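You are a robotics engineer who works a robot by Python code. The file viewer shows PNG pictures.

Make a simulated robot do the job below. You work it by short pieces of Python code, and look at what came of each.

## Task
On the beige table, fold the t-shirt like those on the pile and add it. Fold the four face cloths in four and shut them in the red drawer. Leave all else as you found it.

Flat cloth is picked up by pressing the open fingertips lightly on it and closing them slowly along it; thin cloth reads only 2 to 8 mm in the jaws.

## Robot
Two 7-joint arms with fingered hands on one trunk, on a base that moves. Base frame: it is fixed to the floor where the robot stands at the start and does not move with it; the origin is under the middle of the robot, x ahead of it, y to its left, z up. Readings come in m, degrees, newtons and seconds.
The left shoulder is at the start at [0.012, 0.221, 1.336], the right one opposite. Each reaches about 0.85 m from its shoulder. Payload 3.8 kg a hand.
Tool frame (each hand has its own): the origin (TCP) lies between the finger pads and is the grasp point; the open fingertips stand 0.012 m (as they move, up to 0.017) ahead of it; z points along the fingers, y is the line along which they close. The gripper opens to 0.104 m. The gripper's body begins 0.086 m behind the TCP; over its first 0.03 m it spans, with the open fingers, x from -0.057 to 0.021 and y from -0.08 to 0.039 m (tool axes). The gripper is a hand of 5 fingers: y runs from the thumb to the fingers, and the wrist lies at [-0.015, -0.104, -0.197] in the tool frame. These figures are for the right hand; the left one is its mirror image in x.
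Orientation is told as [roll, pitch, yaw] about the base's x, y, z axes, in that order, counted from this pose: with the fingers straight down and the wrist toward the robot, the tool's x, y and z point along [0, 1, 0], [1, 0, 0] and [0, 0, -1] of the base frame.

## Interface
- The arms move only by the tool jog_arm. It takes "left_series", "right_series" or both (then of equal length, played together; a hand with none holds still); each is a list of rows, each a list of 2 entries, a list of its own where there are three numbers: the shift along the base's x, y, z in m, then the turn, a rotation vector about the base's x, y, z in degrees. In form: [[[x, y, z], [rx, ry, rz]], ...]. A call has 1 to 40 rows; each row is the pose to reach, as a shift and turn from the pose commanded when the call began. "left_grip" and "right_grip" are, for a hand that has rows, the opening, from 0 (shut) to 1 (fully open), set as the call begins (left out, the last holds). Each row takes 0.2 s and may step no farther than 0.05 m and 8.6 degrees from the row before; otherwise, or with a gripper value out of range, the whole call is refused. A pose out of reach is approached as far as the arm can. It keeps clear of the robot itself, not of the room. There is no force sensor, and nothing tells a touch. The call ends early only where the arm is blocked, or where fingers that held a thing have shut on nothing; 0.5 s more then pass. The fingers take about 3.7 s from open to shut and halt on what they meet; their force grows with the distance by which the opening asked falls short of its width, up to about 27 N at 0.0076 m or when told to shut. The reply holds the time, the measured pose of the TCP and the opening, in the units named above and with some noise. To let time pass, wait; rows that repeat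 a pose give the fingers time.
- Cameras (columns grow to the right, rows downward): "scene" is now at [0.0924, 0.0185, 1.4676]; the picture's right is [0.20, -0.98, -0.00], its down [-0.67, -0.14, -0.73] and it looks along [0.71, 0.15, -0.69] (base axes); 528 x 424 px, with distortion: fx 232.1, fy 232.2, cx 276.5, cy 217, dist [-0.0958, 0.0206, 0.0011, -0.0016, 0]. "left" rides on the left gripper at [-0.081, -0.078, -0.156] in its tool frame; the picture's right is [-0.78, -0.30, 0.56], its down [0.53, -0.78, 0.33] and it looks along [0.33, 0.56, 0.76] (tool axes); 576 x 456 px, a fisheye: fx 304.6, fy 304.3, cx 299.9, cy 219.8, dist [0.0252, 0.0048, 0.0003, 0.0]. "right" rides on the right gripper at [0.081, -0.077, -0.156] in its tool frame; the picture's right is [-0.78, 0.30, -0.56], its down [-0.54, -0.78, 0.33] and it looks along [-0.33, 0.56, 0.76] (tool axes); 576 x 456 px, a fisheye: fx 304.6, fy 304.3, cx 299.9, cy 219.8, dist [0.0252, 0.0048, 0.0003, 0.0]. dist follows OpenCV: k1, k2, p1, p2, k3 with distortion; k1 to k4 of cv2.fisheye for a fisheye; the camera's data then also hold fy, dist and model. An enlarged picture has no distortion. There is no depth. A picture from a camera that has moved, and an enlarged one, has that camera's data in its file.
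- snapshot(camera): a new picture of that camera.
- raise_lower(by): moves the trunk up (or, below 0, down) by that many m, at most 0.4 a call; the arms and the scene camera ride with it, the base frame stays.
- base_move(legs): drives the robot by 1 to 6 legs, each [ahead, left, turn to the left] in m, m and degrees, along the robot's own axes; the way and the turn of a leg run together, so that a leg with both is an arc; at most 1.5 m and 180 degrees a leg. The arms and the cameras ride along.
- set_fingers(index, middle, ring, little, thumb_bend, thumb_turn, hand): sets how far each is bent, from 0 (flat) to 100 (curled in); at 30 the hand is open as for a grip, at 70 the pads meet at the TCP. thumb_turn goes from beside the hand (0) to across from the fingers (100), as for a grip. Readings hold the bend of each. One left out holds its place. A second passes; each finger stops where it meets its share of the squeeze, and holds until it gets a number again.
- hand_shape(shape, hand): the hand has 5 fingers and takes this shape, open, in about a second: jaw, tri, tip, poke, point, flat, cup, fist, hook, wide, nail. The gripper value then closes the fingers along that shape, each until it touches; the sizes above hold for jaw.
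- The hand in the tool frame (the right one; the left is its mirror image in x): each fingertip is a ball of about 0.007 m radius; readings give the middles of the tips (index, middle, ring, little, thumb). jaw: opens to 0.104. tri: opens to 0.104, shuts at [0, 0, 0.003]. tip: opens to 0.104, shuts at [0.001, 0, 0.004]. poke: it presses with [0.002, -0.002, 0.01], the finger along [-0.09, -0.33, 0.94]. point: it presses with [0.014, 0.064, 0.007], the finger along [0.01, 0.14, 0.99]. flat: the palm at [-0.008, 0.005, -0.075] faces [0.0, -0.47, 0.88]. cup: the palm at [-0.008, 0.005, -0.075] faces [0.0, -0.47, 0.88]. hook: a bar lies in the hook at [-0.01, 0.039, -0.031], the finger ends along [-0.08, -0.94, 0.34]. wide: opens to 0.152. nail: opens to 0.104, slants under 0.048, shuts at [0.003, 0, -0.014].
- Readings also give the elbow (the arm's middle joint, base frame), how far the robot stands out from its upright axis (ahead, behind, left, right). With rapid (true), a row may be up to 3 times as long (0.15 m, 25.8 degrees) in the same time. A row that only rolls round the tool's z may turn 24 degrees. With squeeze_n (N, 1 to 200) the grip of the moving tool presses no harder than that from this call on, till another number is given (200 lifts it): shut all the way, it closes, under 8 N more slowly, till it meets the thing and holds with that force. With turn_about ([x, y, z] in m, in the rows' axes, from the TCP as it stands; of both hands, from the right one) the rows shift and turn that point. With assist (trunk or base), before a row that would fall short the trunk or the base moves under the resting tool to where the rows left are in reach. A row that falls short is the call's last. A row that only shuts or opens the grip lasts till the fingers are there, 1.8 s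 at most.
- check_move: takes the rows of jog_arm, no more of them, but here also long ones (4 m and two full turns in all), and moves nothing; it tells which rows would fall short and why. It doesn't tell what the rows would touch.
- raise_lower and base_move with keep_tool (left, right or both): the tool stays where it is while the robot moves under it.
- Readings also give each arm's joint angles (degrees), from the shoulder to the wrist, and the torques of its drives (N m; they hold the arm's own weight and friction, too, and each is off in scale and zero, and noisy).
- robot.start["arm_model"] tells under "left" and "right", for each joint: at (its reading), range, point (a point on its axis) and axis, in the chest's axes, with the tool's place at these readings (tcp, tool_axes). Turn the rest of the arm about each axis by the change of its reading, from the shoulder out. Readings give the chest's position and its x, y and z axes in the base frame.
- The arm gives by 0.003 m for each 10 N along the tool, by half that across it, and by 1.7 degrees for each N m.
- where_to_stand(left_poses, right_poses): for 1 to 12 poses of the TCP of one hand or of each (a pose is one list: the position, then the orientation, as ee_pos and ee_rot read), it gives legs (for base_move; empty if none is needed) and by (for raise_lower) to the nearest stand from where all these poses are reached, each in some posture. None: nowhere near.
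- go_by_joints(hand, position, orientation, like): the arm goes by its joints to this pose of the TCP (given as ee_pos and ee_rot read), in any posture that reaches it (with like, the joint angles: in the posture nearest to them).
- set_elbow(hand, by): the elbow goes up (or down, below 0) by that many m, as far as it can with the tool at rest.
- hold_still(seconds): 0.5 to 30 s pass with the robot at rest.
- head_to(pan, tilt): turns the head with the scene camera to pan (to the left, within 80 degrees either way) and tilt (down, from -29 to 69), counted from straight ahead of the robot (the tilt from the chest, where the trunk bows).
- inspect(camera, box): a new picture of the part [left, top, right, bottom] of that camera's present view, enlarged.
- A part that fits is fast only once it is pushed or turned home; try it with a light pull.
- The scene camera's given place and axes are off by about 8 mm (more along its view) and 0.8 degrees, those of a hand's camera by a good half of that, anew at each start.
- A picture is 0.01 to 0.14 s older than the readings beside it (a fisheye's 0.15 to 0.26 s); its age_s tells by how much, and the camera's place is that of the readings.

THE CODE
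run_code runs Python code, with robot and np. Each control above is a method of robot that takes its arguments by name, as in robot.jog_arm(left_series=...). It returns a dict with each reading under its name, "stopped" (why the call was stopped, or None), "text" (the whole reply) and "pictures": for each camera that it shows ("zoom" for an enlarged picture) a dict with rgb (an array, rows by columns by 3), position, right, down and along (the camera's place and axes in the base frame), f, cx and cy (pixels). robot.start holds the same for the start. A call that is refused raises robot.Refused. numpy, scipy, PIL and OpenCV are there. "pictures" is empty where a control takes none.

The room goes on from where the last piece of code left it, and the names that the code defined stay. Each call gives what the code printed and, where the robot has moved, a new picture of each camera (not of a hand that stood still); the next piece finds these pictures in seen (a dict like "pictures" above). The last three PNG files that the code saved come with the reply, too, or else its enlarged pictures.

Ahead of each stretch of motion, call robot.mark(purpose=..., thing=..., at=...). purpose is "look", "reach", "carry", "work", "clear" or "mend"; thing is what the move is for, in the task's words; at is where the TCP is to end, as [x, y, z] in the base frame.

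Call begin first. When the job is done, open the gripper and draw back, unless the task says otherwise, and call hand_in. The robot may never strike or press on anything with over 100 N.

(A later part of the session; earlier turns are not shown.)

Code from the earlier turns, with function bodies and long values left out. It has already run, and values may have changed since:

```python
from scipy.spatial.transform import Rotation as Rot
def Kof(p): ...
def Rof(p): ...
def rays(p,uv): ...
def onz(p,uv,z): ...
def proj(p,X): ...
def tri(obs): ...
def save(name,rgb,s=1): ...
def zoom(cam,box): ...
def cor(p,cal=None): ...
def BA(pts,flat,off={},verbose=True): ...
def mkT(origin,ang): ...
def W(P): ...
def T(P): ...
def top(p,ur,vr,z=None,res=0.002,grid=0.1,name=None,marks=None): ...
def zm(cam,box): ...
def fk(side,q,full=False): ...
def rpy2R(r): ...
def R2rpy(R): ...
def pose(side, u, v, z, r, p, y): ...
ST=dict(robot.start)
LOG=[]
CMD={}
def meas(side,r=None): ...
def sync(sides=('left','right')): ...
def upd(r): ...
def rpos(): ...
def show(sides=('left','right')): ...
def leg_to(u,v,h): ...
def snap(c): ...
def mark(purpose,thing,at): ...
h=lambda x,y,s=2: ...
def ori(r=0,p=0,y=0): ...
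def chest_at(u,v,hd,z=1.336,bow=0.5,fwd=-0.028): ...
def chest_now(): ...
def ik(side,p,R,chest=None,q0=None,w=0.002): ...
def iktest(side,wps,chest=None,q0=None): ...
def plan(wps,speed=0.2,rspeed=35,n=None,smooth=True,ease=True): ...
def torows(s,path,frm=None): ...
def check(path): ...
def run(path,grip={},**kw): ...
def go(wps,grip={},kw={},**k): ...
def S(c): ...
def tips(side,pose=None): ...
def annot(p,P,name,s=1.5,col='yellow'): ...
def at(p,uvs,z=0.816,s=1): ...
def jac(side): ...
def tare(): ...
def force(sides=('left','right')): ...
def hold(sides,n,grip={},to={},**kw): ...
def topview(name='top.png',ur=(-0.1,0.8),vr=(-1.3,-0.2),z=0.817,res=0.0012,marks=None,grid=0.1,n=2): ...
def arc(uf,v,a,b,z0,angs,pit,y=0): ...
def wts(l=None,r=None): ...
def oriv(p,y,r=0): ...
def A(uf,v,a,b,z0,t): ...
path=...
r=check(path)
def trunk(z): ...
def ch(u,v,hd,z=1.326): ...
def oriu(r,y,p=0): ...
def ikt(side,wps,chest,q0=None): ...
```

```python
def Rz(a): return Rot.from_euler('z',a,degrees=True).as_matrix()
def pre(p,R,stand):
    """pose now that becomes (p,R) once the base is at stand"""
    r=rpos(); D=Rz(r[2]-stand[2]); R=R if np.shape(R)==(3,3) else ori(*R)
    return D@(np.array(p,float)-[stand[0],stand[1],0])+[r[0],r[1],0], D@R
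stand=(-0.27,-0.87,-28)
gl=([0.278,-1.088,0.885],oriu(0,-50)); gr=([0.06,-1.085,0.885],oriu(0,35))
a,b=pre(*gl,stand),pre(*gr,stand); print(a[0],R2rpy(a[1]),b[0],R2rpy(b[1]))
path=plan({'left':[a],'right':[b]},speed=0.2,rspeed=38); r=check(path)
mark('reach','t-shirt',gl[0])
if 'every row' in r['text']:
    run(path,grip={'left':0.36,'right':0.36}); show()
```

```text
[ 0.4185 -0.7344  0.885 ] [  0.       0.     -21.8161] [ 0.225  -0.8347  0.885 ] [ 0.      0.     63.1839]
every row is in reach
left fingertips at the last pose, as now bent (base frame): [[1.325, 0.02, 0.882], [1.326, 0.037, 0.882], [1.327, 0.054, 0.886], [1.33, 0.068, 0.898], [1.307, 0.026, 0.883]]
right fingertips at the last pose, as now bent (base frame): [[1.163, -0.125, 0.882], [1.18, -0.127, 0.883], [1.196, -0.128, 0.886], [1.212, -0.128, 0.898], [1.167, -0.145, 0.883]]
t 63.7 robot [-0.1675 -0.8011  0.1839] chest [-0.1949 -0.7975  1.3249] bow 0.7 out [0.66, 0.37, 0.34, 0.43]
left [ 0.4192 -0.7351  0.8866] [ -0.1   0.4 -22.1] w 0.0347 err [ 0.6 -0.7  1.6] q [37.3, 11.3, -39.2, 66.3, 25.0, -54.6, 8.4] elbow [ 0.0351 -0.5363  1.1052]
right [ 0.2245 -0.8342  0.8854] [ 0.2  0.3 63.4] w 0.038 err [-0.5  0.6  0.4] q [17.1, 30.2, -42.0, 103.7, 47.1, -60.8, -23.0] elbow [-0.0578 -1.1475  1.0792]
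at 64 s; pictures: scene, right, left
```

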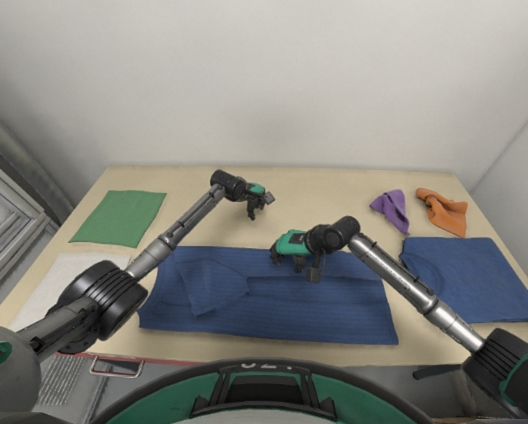

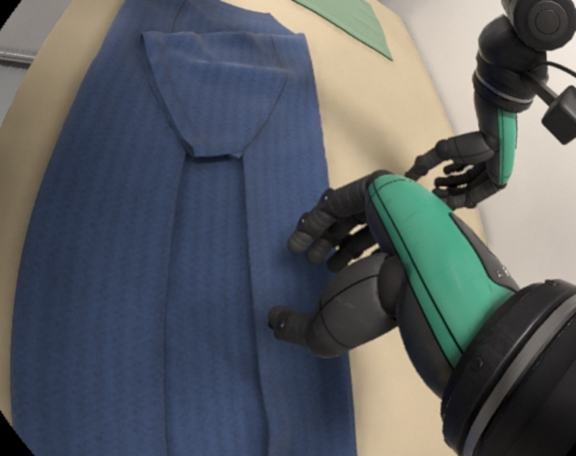

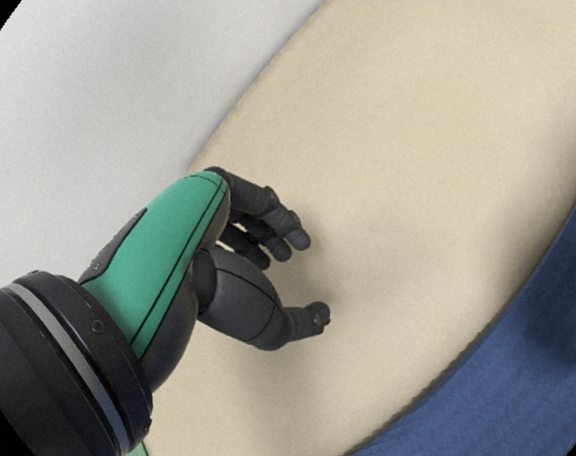

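```python
upd(robot.set_elbow(hand='right',by=-0.035)); show(('right',))
print(leg_to(*stand))
upd(robot.base_move(legs=[leg_to(*stand)])); sync(); show()
L2,R2=snap('left'),snap('right')
for s,c in (('left',L2),('right',R2)):
    t=tips(s); print(t); g=t.copy(); g[:,2]=0.822
    annot(c,np.r_[t,g],s+'.png',1.5)
```

```text
t 64.7 robot [-0.1675 -0.8011  0.1839] chest [-0.1949 -0.7976  1.3255] bow 0.6 out [0.66, 0.37, 0.34, 0.37]
right [ 0.2246 -0.8347  0.8858] [ 0.3  0.3 63.4] w 0.038 err [-0.3  0.   0.8] q [8.0, 18.5, -28.3, 103.6, 39.9, -69.6, -33.3] elbow [-0.0917 -1.098   1.05  ]
[-0.08381583717501284, -0.09246518021204095, -28.183866392006845]
t 66.7 robot [ -0.2686  -0.8626 -28.0161] chest [-0.2928 -0.85    1.3257] bow 0.7 out [0.66, 0.36, 0.36, 0.37]
left [ 0.2778 -1.0845  0.8853] [ -0.2   0.3 -50.2] w 0.0347 err [0. 0. 0.] q [37.0, 11.4, -39.2, 66.3, 24.9, -54.3, 8.4] elbow [ 0.0312 -0.7288  1.106 ]
right [ 0.0592 -1.0809  0.8853] [ 0.2  0.3 35.2] w 0.038 err [0. 0. 0.] q [8.0, 18.6, -28.3, 103.7, 39.9, -69.5, -33.3] elbow [-0.3445 -1.1642  1.0501]
[[ 0.2896 -1.1077  0.8816]
 [ 0.3031 -1.098   0.8806]
 [ 0.3157 -1.0861  0.8857]
 [ 0.3294 -1.0793  0.8977]
 [ 0.2605 -1.0636  0.8828]]
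[[ 0.0771 -1.0611  0.8802]
 [ 0.0857 -1.0753  0.8825]
 [ 0.096  -1.0883  0.885 ]
 [ 0.1069 -1.1     0.897 ]
 [ 0.0374 -1.0968  0.8829]]
at 67 s; pictures: scene, right, left, left.png, right.png
```

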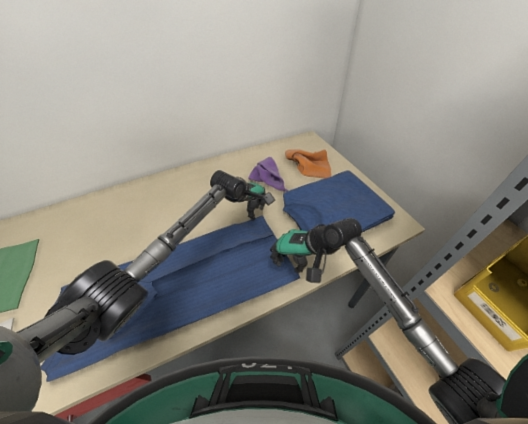

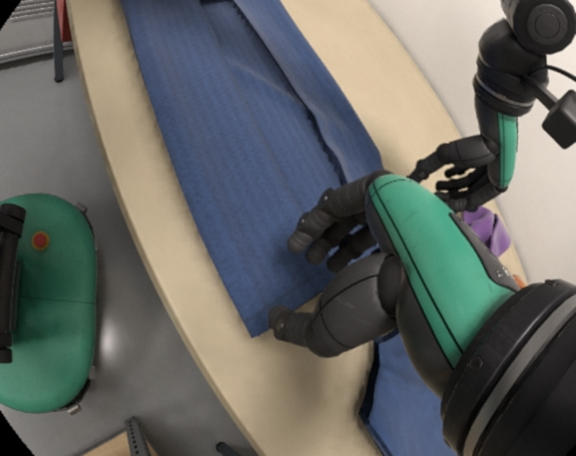

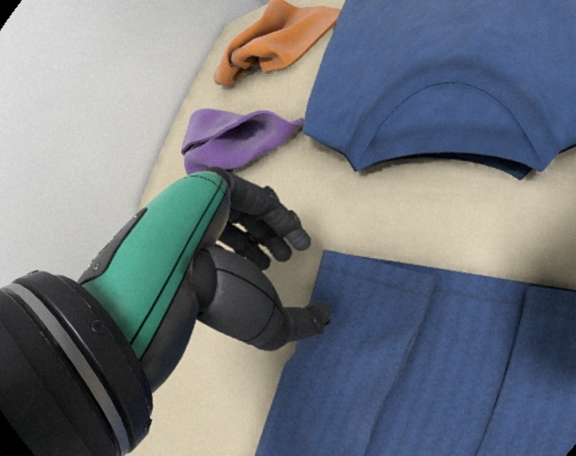

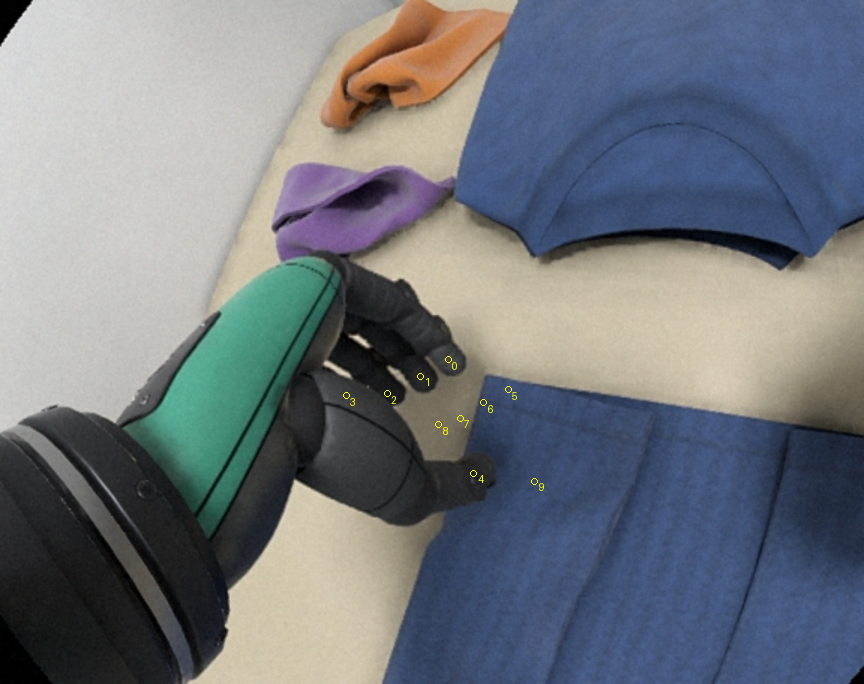

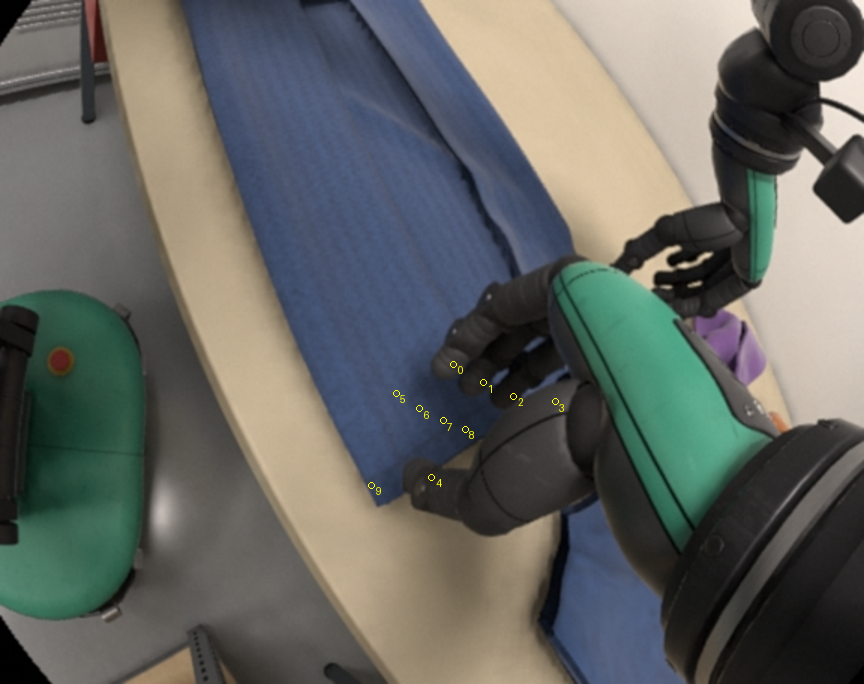

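```python
cf=at(L2,[(487,376)],0.821,1.5)[0]; cn=at(R2,[(379,506)],0.821,1.5)[0]; print(cf,cn)
tare()
Rl,Rr=oriu(0,-52),oriu(0,42)
tl=np.array(ST['left_fingertips']); tr=np.array(ST['right_fingertips'])
pl=cf+[-0.014,0.012,0]-Rl@((tl[0]+tl[1])/2); pl[2]=0.831
pr=cn+[0.010,0.008,0]-Rr@tr[4]; pr[2]=0.831
print(pl,pr)
mark('reach','t-shirt',pl)
go({'left':[(pl+[0,0,0.018],Rl),(pl,Rl)],'right':[(pr+[0,0,0.018],Rr),(pr,Rr)]},speed=0.06)
force(); print(tips('left'),tips('right'))
save('both0.png',np.hstack([zm(s,[220,180,420,380])['rgb'] for s in ('left','right')]))
```

```text
[ 0.3062 -1.1135  0.821 ] [ 0.0355 -1.1085  0.821 ]
[ 0.2742 -1.0826  0.831 ] [ 0.0652 -1.0821  0.831 ]
left dtq [-1.96 -0.05 -1.27 -1.41 -0.12 -0.3   0.05] F [-0.5  1.1  4.7] z 0.8338 cmd 0.831
right dtq [-1.65  1.1  -0.05 -0.72  0.   -0.27 -0.02] F [1.4 0.1 1.4] z 0.8329 cmd 0.831
[[ 0.2845 -1.1066  0.8303]
 [ 0.2983 -1.0972  0.8295]
 [ 0.3112 -1.0856  0.8346]
 [ 0.3249 -1.0792  0.8467]
 [ 0.2567 -1.0616  0.8311]] [[ 0.0793 -1.0604  0.828 ]
 [ 0.0895 -1.0735  0.8303]
 [ 0.1012 -1.0853  0.8328]
 [ 0.1134 -1.0956  0.8449]
 [ 0.0449 -1.1012  0.8303]]
at 68 s; pictures: scene, right, left, both0.png
```

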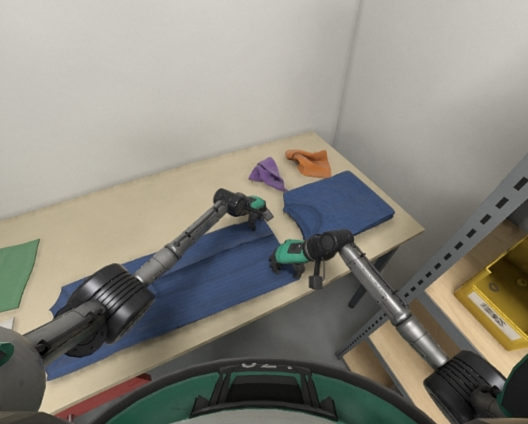

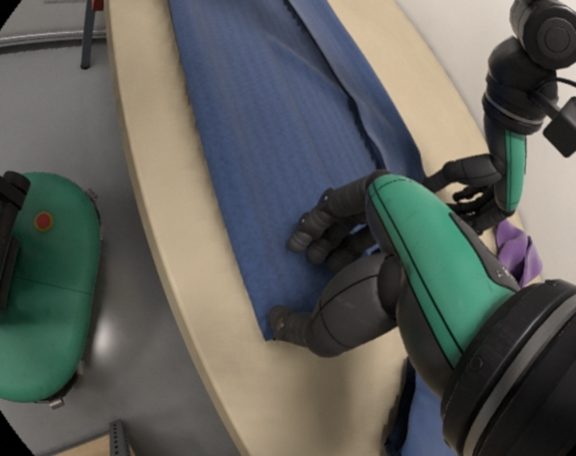

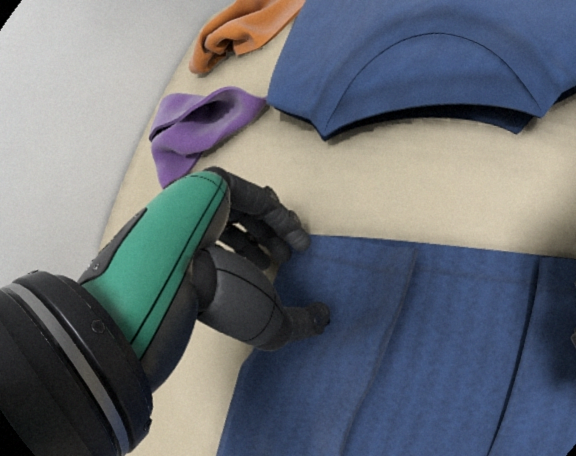

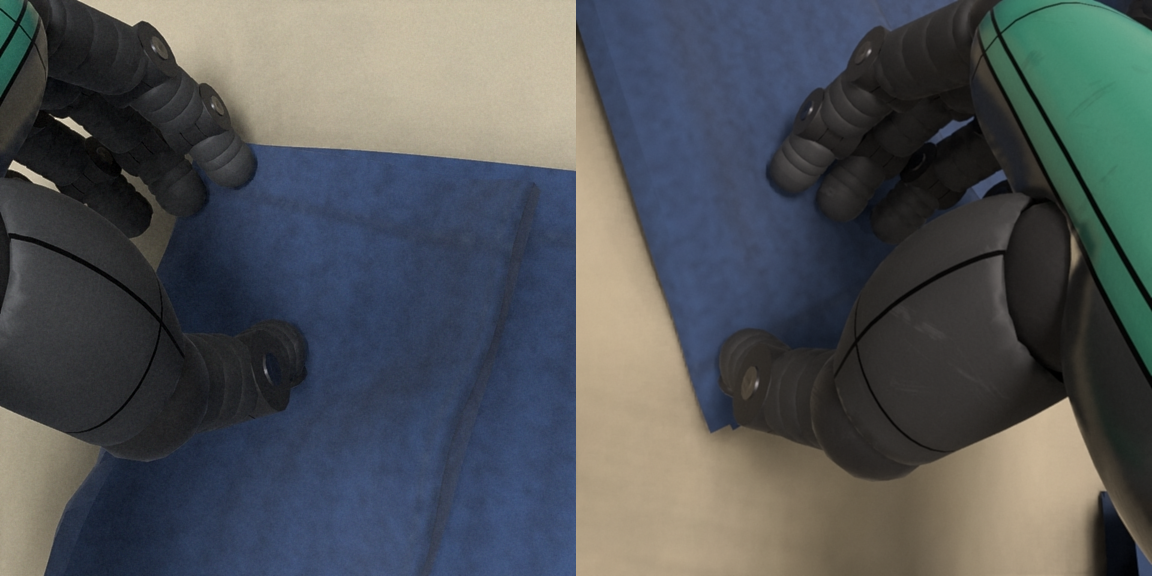

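```python
def pinch(spec,n=7,extra=2):
    """spec: side:(shift along tool y, z)"""
    w={}
    for s,(dy,z) in spec.items():
        p,R=CMD[s]; q=p+R[:,1]*dy; q[2]=z; w[s]=[(q,R)]
    path=plan(w,n=n,ease=False)
    for s in path:
        path[s]=[(np.r_[p[:2],spec[s][1]],R) for p,R in path[s]]; path[s]+=[path[s][-1]]*extra
    return run(path,grip={s:0 for s in spec})
pinch({'left':(-0.016,0.8295),'right':(0.016,0.8285)})
force(); show()
pl,pr=CMD['left'][0].copy(),CMD['right'][0].copy()
mark('work','t-shirt',[pl[0],-0.93,1.04])
go({'left':[(pl+[0,0.004,0.03],Rl),(pl+[0,0.025,0.10],oriu(-6,-52))],'right':[(pr+[0,0.004,0.03],Rr),(pr+[0,0.025,0.10],oriu(-3,42))]},speed=0.12)
show()
save('a.png',zm('scene',[190,160,350,300])['rgb'],1.8)
```

```text
left dtq [-3.44  0.31 -1.58 -2.04  0.21 -0.54  0.01] F [0.6 0.9 6.2] z 0.8339 cmd 0.8295
right dtq [-1.84  1.07 -0.55 -2.09 -0.3  -0.09 -0.17] F [-1.2 -0.2  5.8] z 0.8321 cmd 0.8285
t 70.6 robot [ -0.2685  -0.8626 -28.0161] chest [-0.2959 -0.8504  1.3255] bow 0.6 out [0.62, 0.36, 0.36, 0.36]
left [ 0.2635 -1.0711  0.8339] [  0.2  -0.5 -51.8] w 0.0 err [-0.9 -1.1  4.4] q [33.0, 11.5, -39.9, 62.6, 25.0, -46.3, 5.4] elbow [ 0.0171 -0.7204  1.093 ]
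right [ 0.0761 -1.071   0.8321] [ 0.  -0.1 42.1] w 0.0 err [-1.   0.3  3.6] q [12.2, 15.5, -32.1, 89.3, 44.5, -63.2, -45.2] elbow [-0.3194 -1.1587  1.0511]
t 72.5 robot [ -0.2685  -0.8626 -28.0161] chest [-0.2941 -0.8511  1.3253] bow 0.7 out [0.61, 0.36, 0.39, 0.36]
left [ 0.2638 -1.0448  0.9306] [ -3.6  -4.6 -51.9] w 0.0 err [-0.6  0.2  1.1] q [29.0, 21.5, -34.0, 85.8, 31.4, -57.1, 7.1] elbow [ 0.0223 -0.6647  1.0919]
right [ 0.0763 -1.0469  0.9286] [-2.1  2.  41.9] w 0.0 err [-0.7 -0.5  0.1] q [14.5, 15.2, -33.3, 105.8, 37.8, -77.3, -31.8] elbow [-0.3089 -1.1623  1.0533]
at 72 s; pictures: scene, right, left, a.png
```

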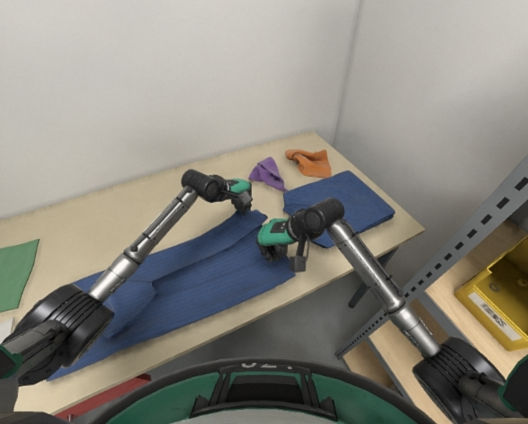

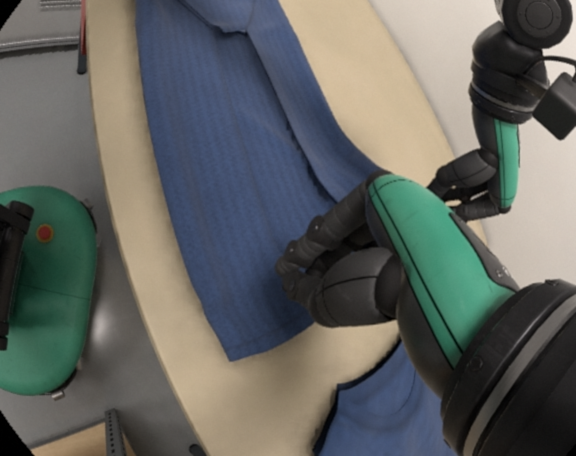

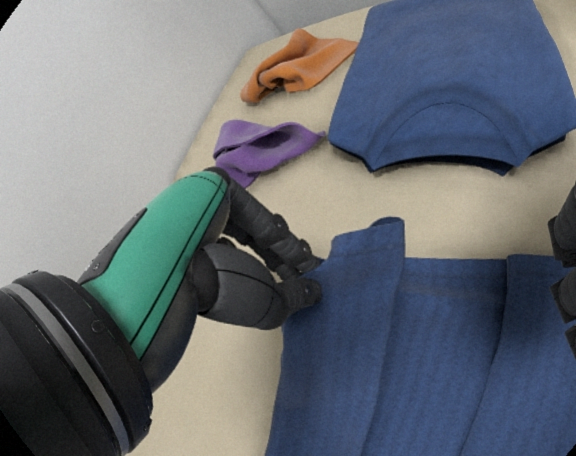

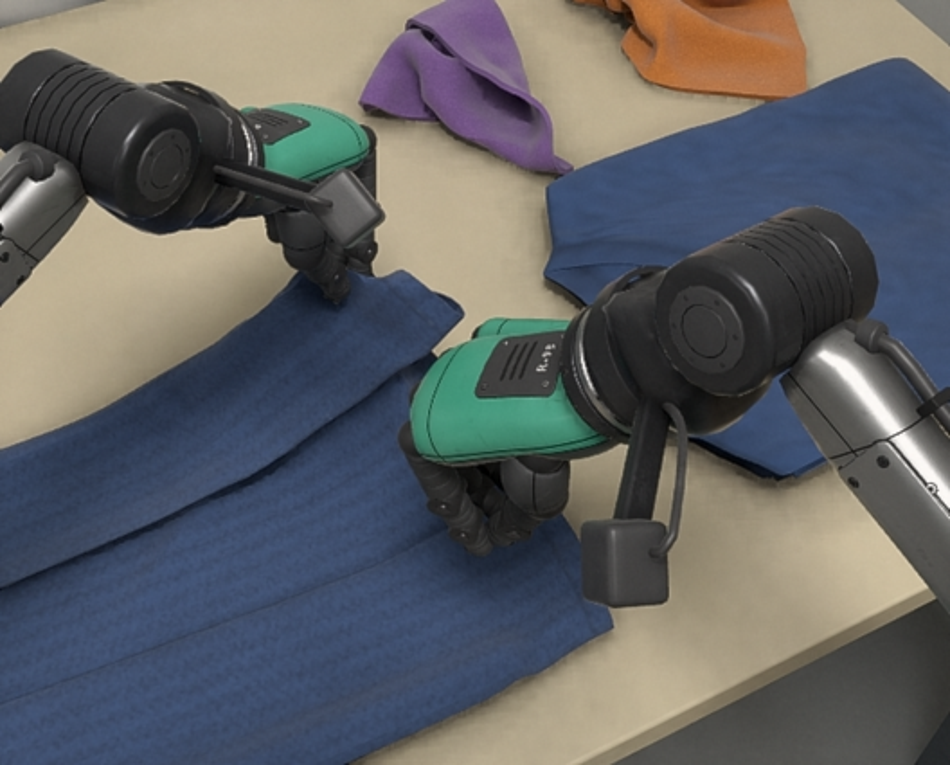

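```python
R2=snap('right'); cn=at(R2,[(231,360)],0.821)[0]; print(cn, ST['right_fingertips'], ST['right_bend'], ST['left_fingertips'], ST['left_bend'])
print(LOG[-2]['right_fingertips'],LOG[-2]['left_fingertips'])
mark('mend','t-shirt',[0.07,-1.075,0.83])
pr=cn+[0.012,0.010,0]+Rr[:,1]*0.031; pr[2]=0.828
go({'right':[(pr+[0,0,0.025],Rr)]},n=8,grip={'right':0.45})
tare()
go({'right':[(pr,Rr)]},speed=0.05)
force(('right',)); print(tips('right'),ST['right_fingertips'])
save('both0.png',zm('right',[200,160,440,400])['rgb'])
```

```text
[ 0.0467 -1.1009  0.821 ] [[0.0073, 0.0069, 0.0047], [-0.0107, 0.0005, 0.003], [-0.0267, 0.0035, 0.0], [-0.0419, 0.0065, -0.0128], [-0.0001, -0.0024, 0.0009]] [69.0, 72.0, 71.0, 71.0, 72.0, 100.0] [[-0.0067, 0.0029, 0.0043], [0.0104, 0.0041, 0.0061], [0.0279, 0.0003, 0.0013], [0.0429, 0.002, -0.0114], [-0.0004, -0.0098, 0.0042]] [69.0, 70.0, 72.0, 72.0, 70.0, 100.0]
[[0.0048, 0.0021, 0.0034], [-0.0099, -0.0013, 0.0028], [-0.0266, -0.0013, -0.0006], [-0.0432, 0.0021, -0.0136], [-0.0018, -0.0048, 0.0021]] [[-0.0061, 0.004, 0.0051], [0.0088, 0.0036, 0.0056], [0.0279, 0.0003, 0.0013], [0.0429, 0.002, -0.0114], [0.0001, -0.0122, 0.004]]
right dtq [-2.72  1.62 -1.13 -2.31 -0.67 -0.41 -0.07] F [-0.   0.4  6.7] z 0.8324 cmd 0.828
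[[ 0.0996 -1.0453  0.8284]
 [ 0.1112 -1.0588  0.8282]
 [ 0.1237 -1.071   0.8319]
 [ 0.1336 -1.0793  0.845 ]
 [ 0.058  -1.0918  0.8293]] [[0.0067, 0.0302, 0.0041], [-0.0111, 0.0299, 0.0043], [-0.0285, 0.031, 0.0007], [-0.0414, 0.0328, -0.0123], [-0.0001, -0.0318, 0.003]]
at 76 s; pictures: scene, right, both0.png
```

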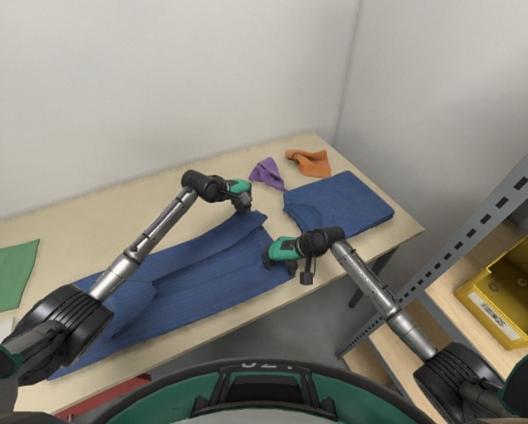

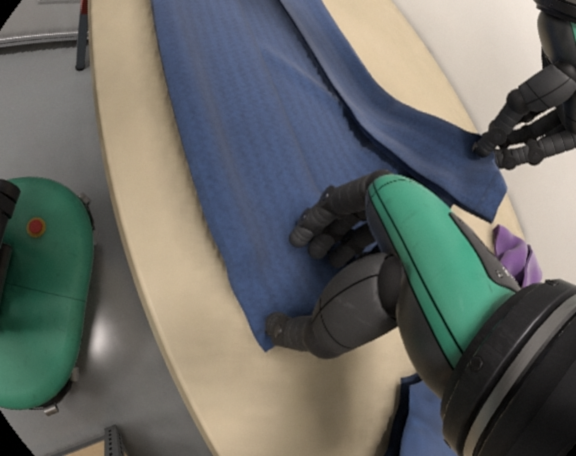

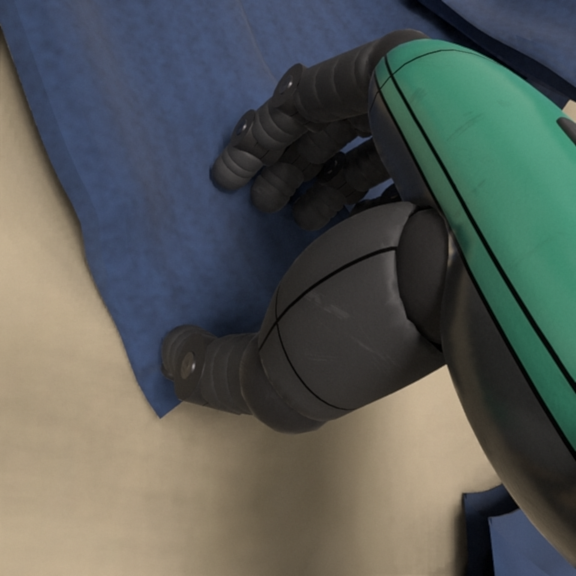

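```python
def gap(s):
    t=np.array(ST[s+'_fingertips']); return np.round((t[:3,1]-t[4,1])*1000,1)
pinch({'right':(0.012,0.826)},n=8,extra=2)
force(('right',)); print(gap('right'),gap('left'),ST['right_fingertips'])
save('both0.png',zm('right',[200,160,440,400])['rgb'])
```

```text
right dtq [-4.4   2.93 -1.41 -4.48 -1.21 -0.95 -0.07] F [ 0.8  1.3 11.1] z 0.8328 cmd 0.826
[20.4 19.1 15.7] [12.7 13.9 10.1] [[0.0063, 0.0042, 0.0048], [-0.0111, 0.0029, 0.0047], [-0.0288, -0.0005, 0.0005], [-0.0423, 0.0022, -0.0126], [-0.0012, -0.0162, 0.0037]]
at 81 s; pictures: scene, right, both0.png
```

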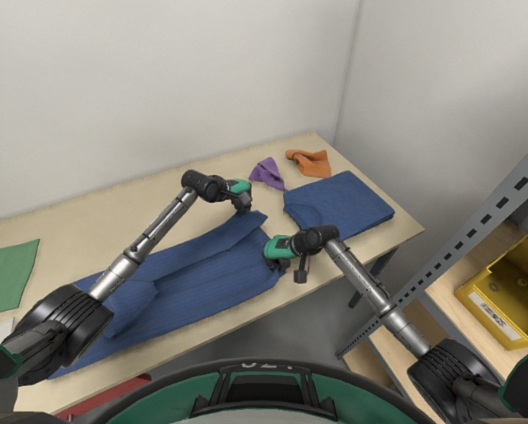

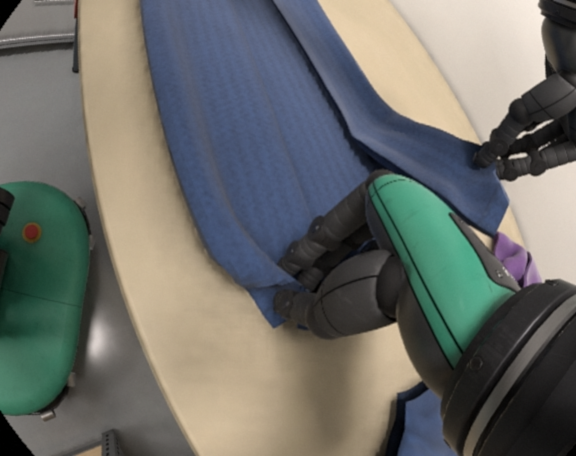

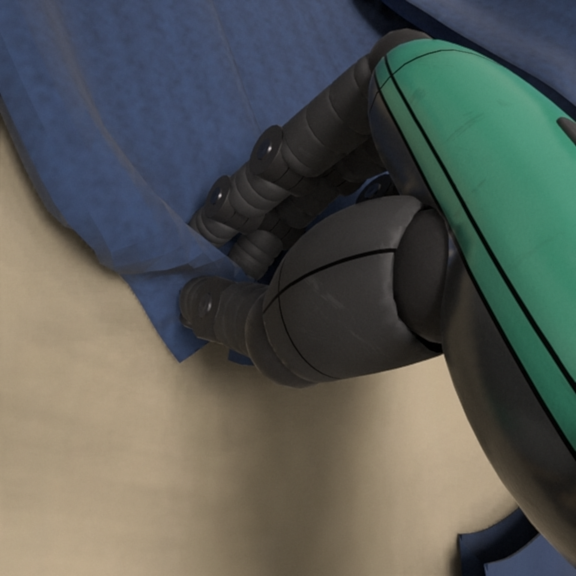

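```python
pr=CMD['right'][0].copy(); print(pr)
mark('work','t-shirt',[pr[0],-0.93,1.04])
go({'right':[(pr+[-0.002,0.004,0.03],Rr),([0.08,-1.04,0.93],oriu(-3,42))]},speed=0.12)
show(); print(gap('right'),gap('left'))
save('a.png',zm('scene',[190,160,350,300])['rgb'],1.8)
save('b.png',snap('left')['rgb'],1.5)
```

```text
[ 0.0906 -1.0621  0.826 ]
t 82.4 robot [ -0.2685  -0.8626 -28.0161] chest [-0.2944 -0.851   1.3257] bow 0.6 out [0.61, 0.36, 0.39, 0.36]
left [ 0.2636 -1.0443  0.9301] [ -3.6  -4.6 -51.9] w 0.0 err [-0.8  0.7  0.6] q [29.0, 21.5, -34.1, 85.7, 31.5, -57.0, 7.0] elbow [ 0.0223 -0.6648  1.0931]
right [ 0.0788 -1.0407  0.9306] [-2.2  1.7 41.8] w 0.0 err [-1.2 -0.7  0.6] q [14.7, 14.5, -33.9, 105.7, 37.2, -77.1, -31.3] elbow [-0.3057 -1.1593  1.053 ]
[15.9 17.1 11.8] [12.7 13.9 10.1]
at 83 s; pictures: scene, right, a.png, b.png
```

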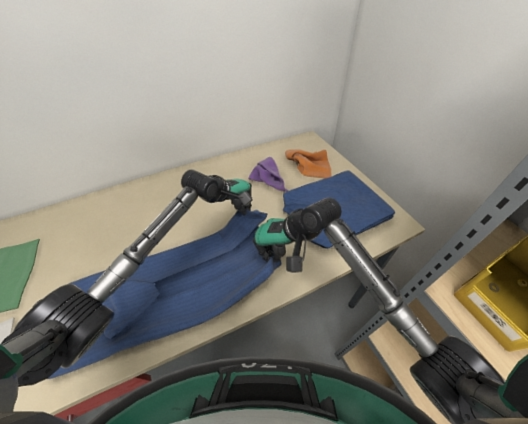

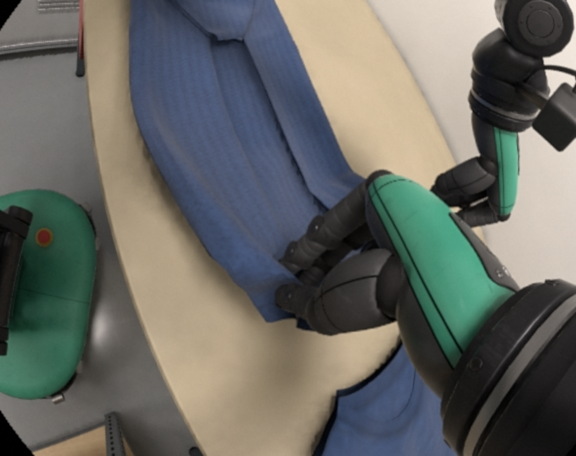

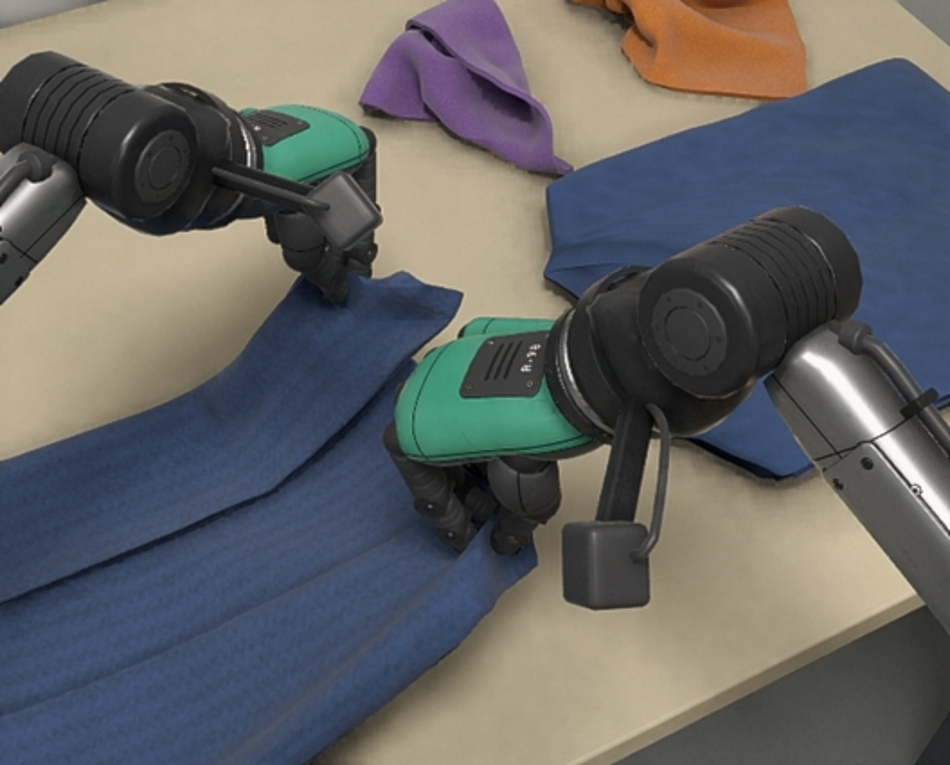

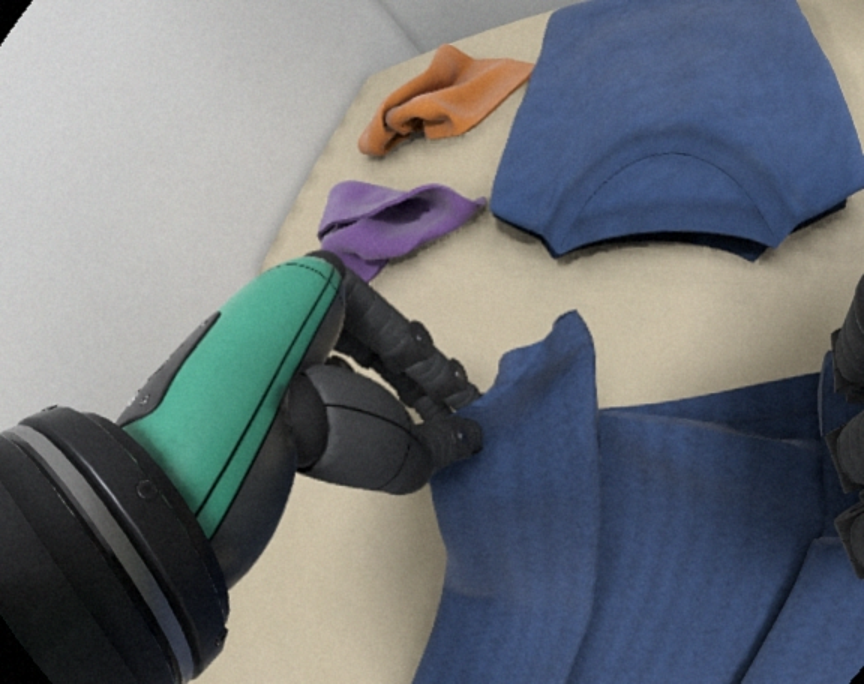

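```python
path=plan({'left':[([0.28,-0.99,0.99],oriu(-12,-52)),([0.296,-0.93,1.025],oriu(-18,-52))],'right':[([0.072,-0.99,0.99],oriu(-5,42)),([0.063,-0.93,1.025],oriu(-6,42))]},speed=0.12)
r=check(path)
if 'every row' in r['text']: run(path); show(); print(gap('right'),gap('left'))
save('a.png',zm('scene',[100,150,320,330])['rgb'],1.8)
```

```text
every row is in reach
left fingertips at the last pose, as now bent (base frame): [[1.267, -0.209, 1.024], [1.276, -0.196, 1.019], [1.282, -0.178, 1.02], [1.29, -0.162, 1.03], [1.259, -0.196, 1.02]]
right fingertips at the last pose, as now bent (base frame): [[1.044, -0.274, 1.02], [1.061, -0.283, 1.021], [1.073, -0.293, 1.027], [1.087, -0.297, 1.041], [1.043, -0.291, 1.023]]
t 85.6 robot [ -0.2685  -0.8626 -28.0161] chest [-0.2944 -0.851   1.3256] bow 0.6 out [0.58, 0.36, 0.48, 0.36]
left [ 0.2942 -0.9297  1.0256] [-11.3 -14.1 -50.3] w 0.0 err [-1.8  0.3  0.6] q [17.5, 40.5, -15.5, 102.7, 57.4, -55.0, -1.6] elbow [ 0.0124 -0.5549  1.1161]
right [ 0.0624 -0.9304  1.0254] [-4.3  3.9 41.8] w 0.0 err [-0.6 -0.4  0.4] q [30.7, 11.9, -54.4, 116.8, 33.3, -87.6, -2.8] elbow [-0.2371 -1.1727  1.0821]
[15.9 17.1 11.8] [15.1 13.9  9.9]
at 86 s; pictures: scene, right, left, a.png
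```

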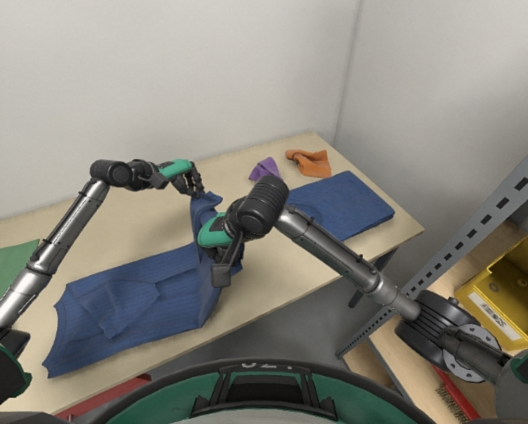

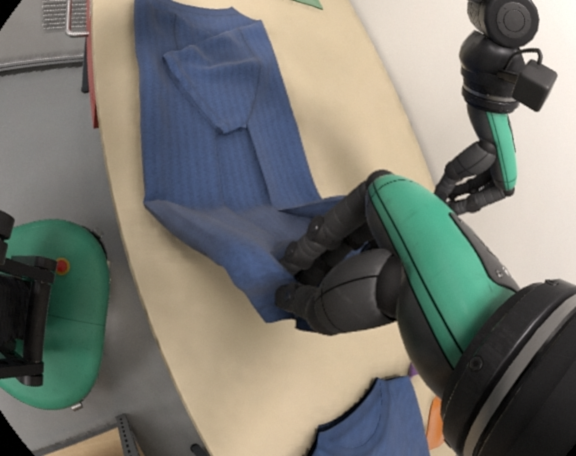

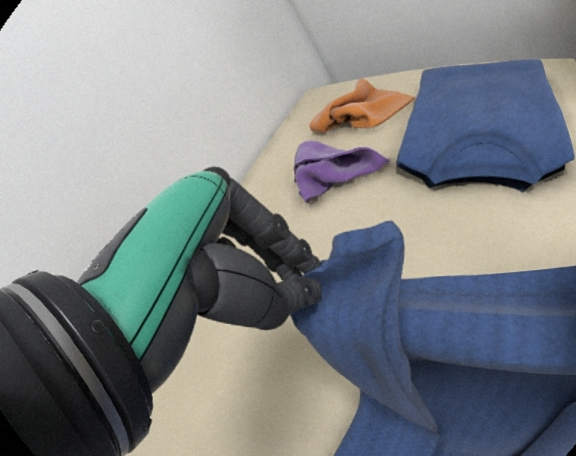

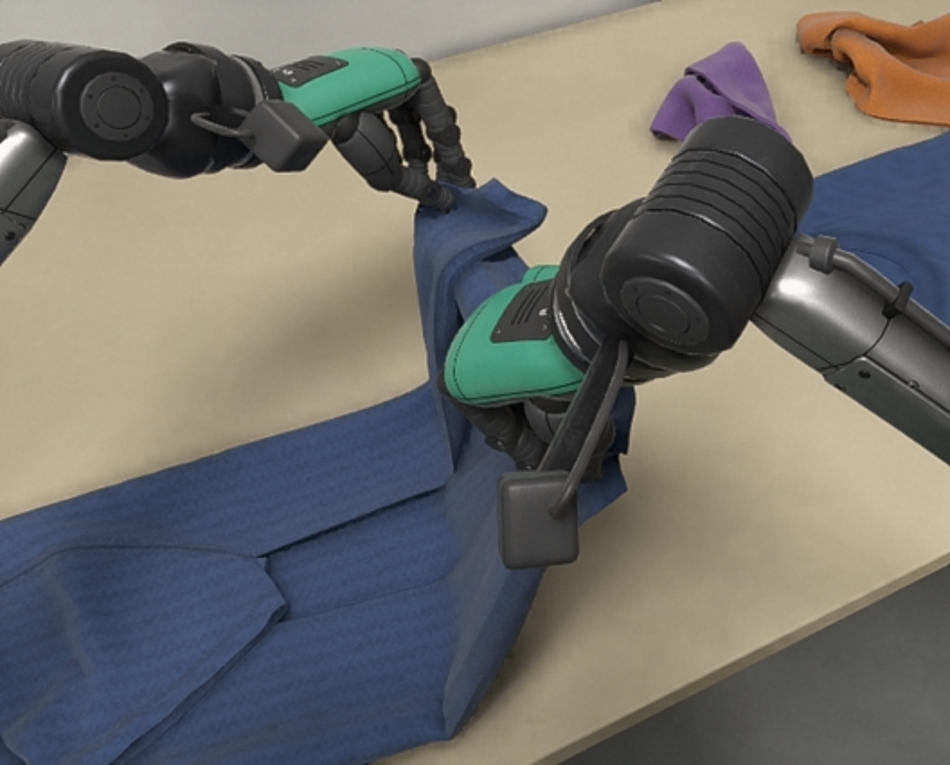

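```python
p=rpos()
mark('work','t-shirt',[0.303,-0.49,0.87])
upd(robot.base_move(legs=[leg_to(p[0]+0.003,p[1]+0.30,p[2])])); sync(); show()
save('a.png',zm('scene',[170,150,390,330])['rgb'],1.8)
topview(ur=(-0.05,0.45),vr=(-1.0,-0.3),z=0.825,res=0.0008,grid=0.05);
```

```text
t 88.5 robot [ -0.2647  -0.5646 -27.3161] chest [-0.2902 -0.5522  1.3255] bow 0.7 out [0.58, 0.39, 0.48, 0.33]
left [ 0.2995 -0.625   1.0259] [-11.3 -14.  -49.7] w 0.0 err [0. 0. 0.] q [17.6, 40.5, -15.5, 102.6, 57.4, -55.0, -1.7] elbow [ 0.0138 -0.253   1.1159]
right [ 0.0671 -0.628   1.0251] [-4.2  3.8 42.4] w 0.0 err [0. 0. 0.] q [30.6, 11.9, -54.3, 116.8, 33.3, -87.6, -2.9] elbow [-0.2309 -0.8718  1.082 ]
at 89 s; pictures: scene, right, left, a.png, top.png
```

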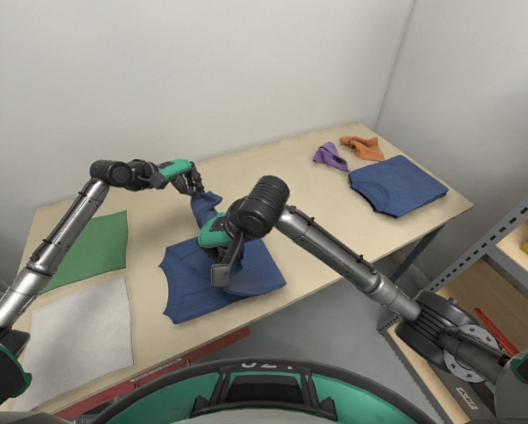

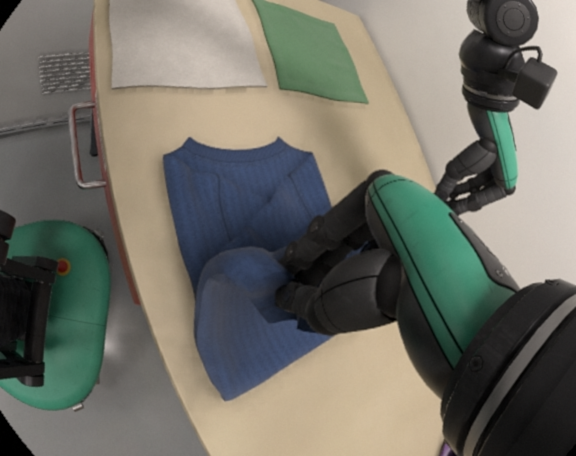

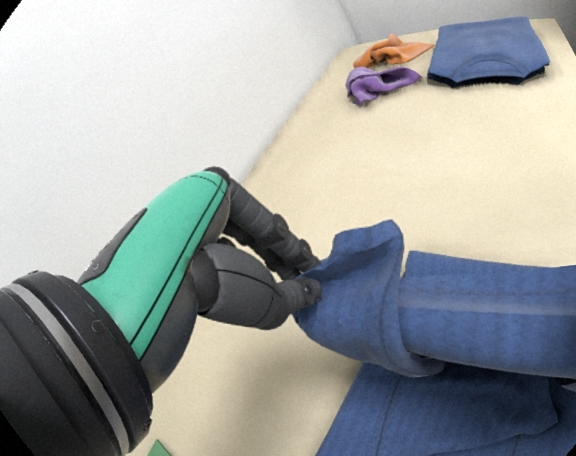

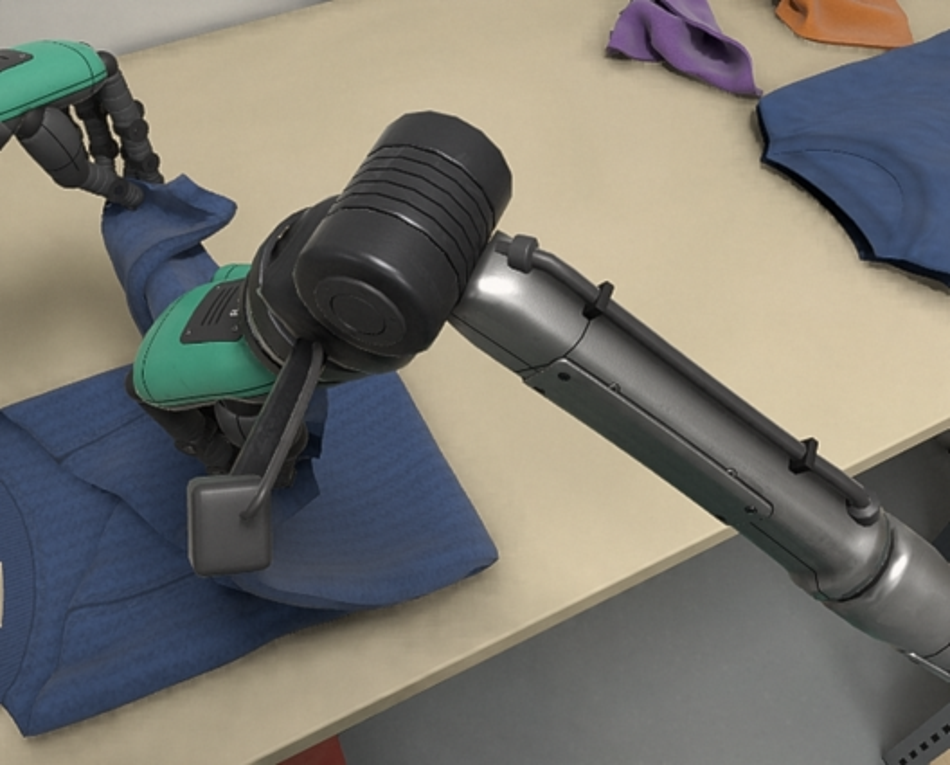

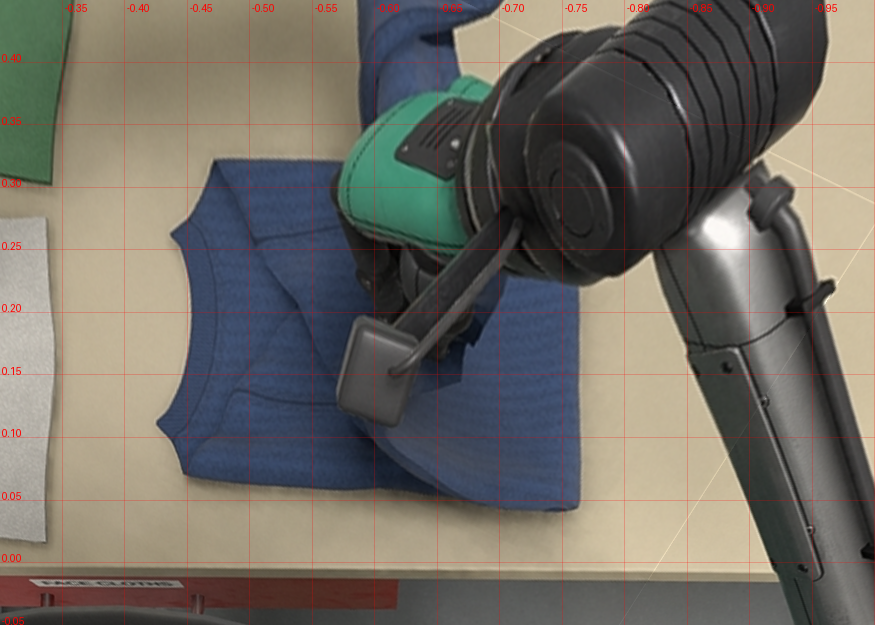

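```python
vz=[(-0.71,1.085),(-0.785,1.108)]
p1=plan({'left':[([0.298,v,z],oriu(-15,-50)) for v,z in vz],'right':[([0.064,v,z],oriu(-4,42)) for v,z in vz]},speed=0.15)
r=check(p1)
if 'every row' in r['text']:
    mark('mend','t-shirt',[0.298,-0.785,1.108]); run(p1); show()
    topview(ur=(-0.05,0.45),vr=(-1.0,-0.3),z=0.825,res=0.0008,grid=0.05);
    vz=[(-0.72,1.06),(-0.62,0.96),(-0.545,0.89),(-0.512,0.868)]
    p2=plan({'left':[([u,v,z],oriu(a,-50)) for (v,z),u,a in zip(vz,(.3,.303,.305,.305),(-18,-25,-32,-35))],'right':[([u,v,z],oriu(a,42)) for (v,z),u,a in zip(vz,(.066,.07,.073,.074),(-6,-14,-22,-26))]},speed=0.15)
    check(p2)
```

```text
every row is in reach
left fingertips at the last pose, as now bent (base frame): [[1.221, -0.071, 1.106], [1.229, -0.057, 1.102], [1.234, -0.038, 1.104], [1.242, -0.023, 1.113], [1.211, -0.058, 1.102]]
right fingertips at the last pose, as now bent (base frame): [[0.996, -0.136, 1.103], [1.012, -0.144, 1.104], [1.025, -0.155, 1.109], [1.039, -0.16, 1.123], [0.994, -0.153, 1.105]]
t 92.6 robot [ -0.2646  -0.5648 -27.3161] chest [-0.2903 -0.5514  1.3255] bow 0.6 out [0.65, 0.39, 0.38, 0.4]
left [ 0.2973 -0.7849  1.1078] [ -9.8 -11.8 -48.8] w 0.0 err [-0.7  0.1 -0.2] q [44.8, 20.1, -31.2, 89.6, 39.2, -68.0, 13.8] elbow [ 0.075  -0.3945  1.143 ]
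right [ 0.0635 -0.7847  1.1087] [-2.8  2.9 42. ] w 0.0 err [-0.5  0.3  0.7] q [35.3, 25.5, -30.8, 119.8, 57.4, -95.9, -14.5] elbow [-0.2526 -0.9459  1.1179]
every row is in reach
left fingertips at the last pose, as now bent (base frame): [[1.133, 0.188, 0.869], [1.142, 0.2, 0.861], [1.148, 0.218, 0.858], [1.155, 0.235, 0.863], [1.125, 0.199, 0.861]]
right fingertips at the last pose, as now bent (base frame): [[0.913, 0.122, 0.86], [0.929, 0.114, 0.867], [0.94, 0.106, 0.877], [0.952, 0.107, 0.893], [0.911, 0.106, 0.868]]
at 94 s; pictures: scene, right, left, top.png
```

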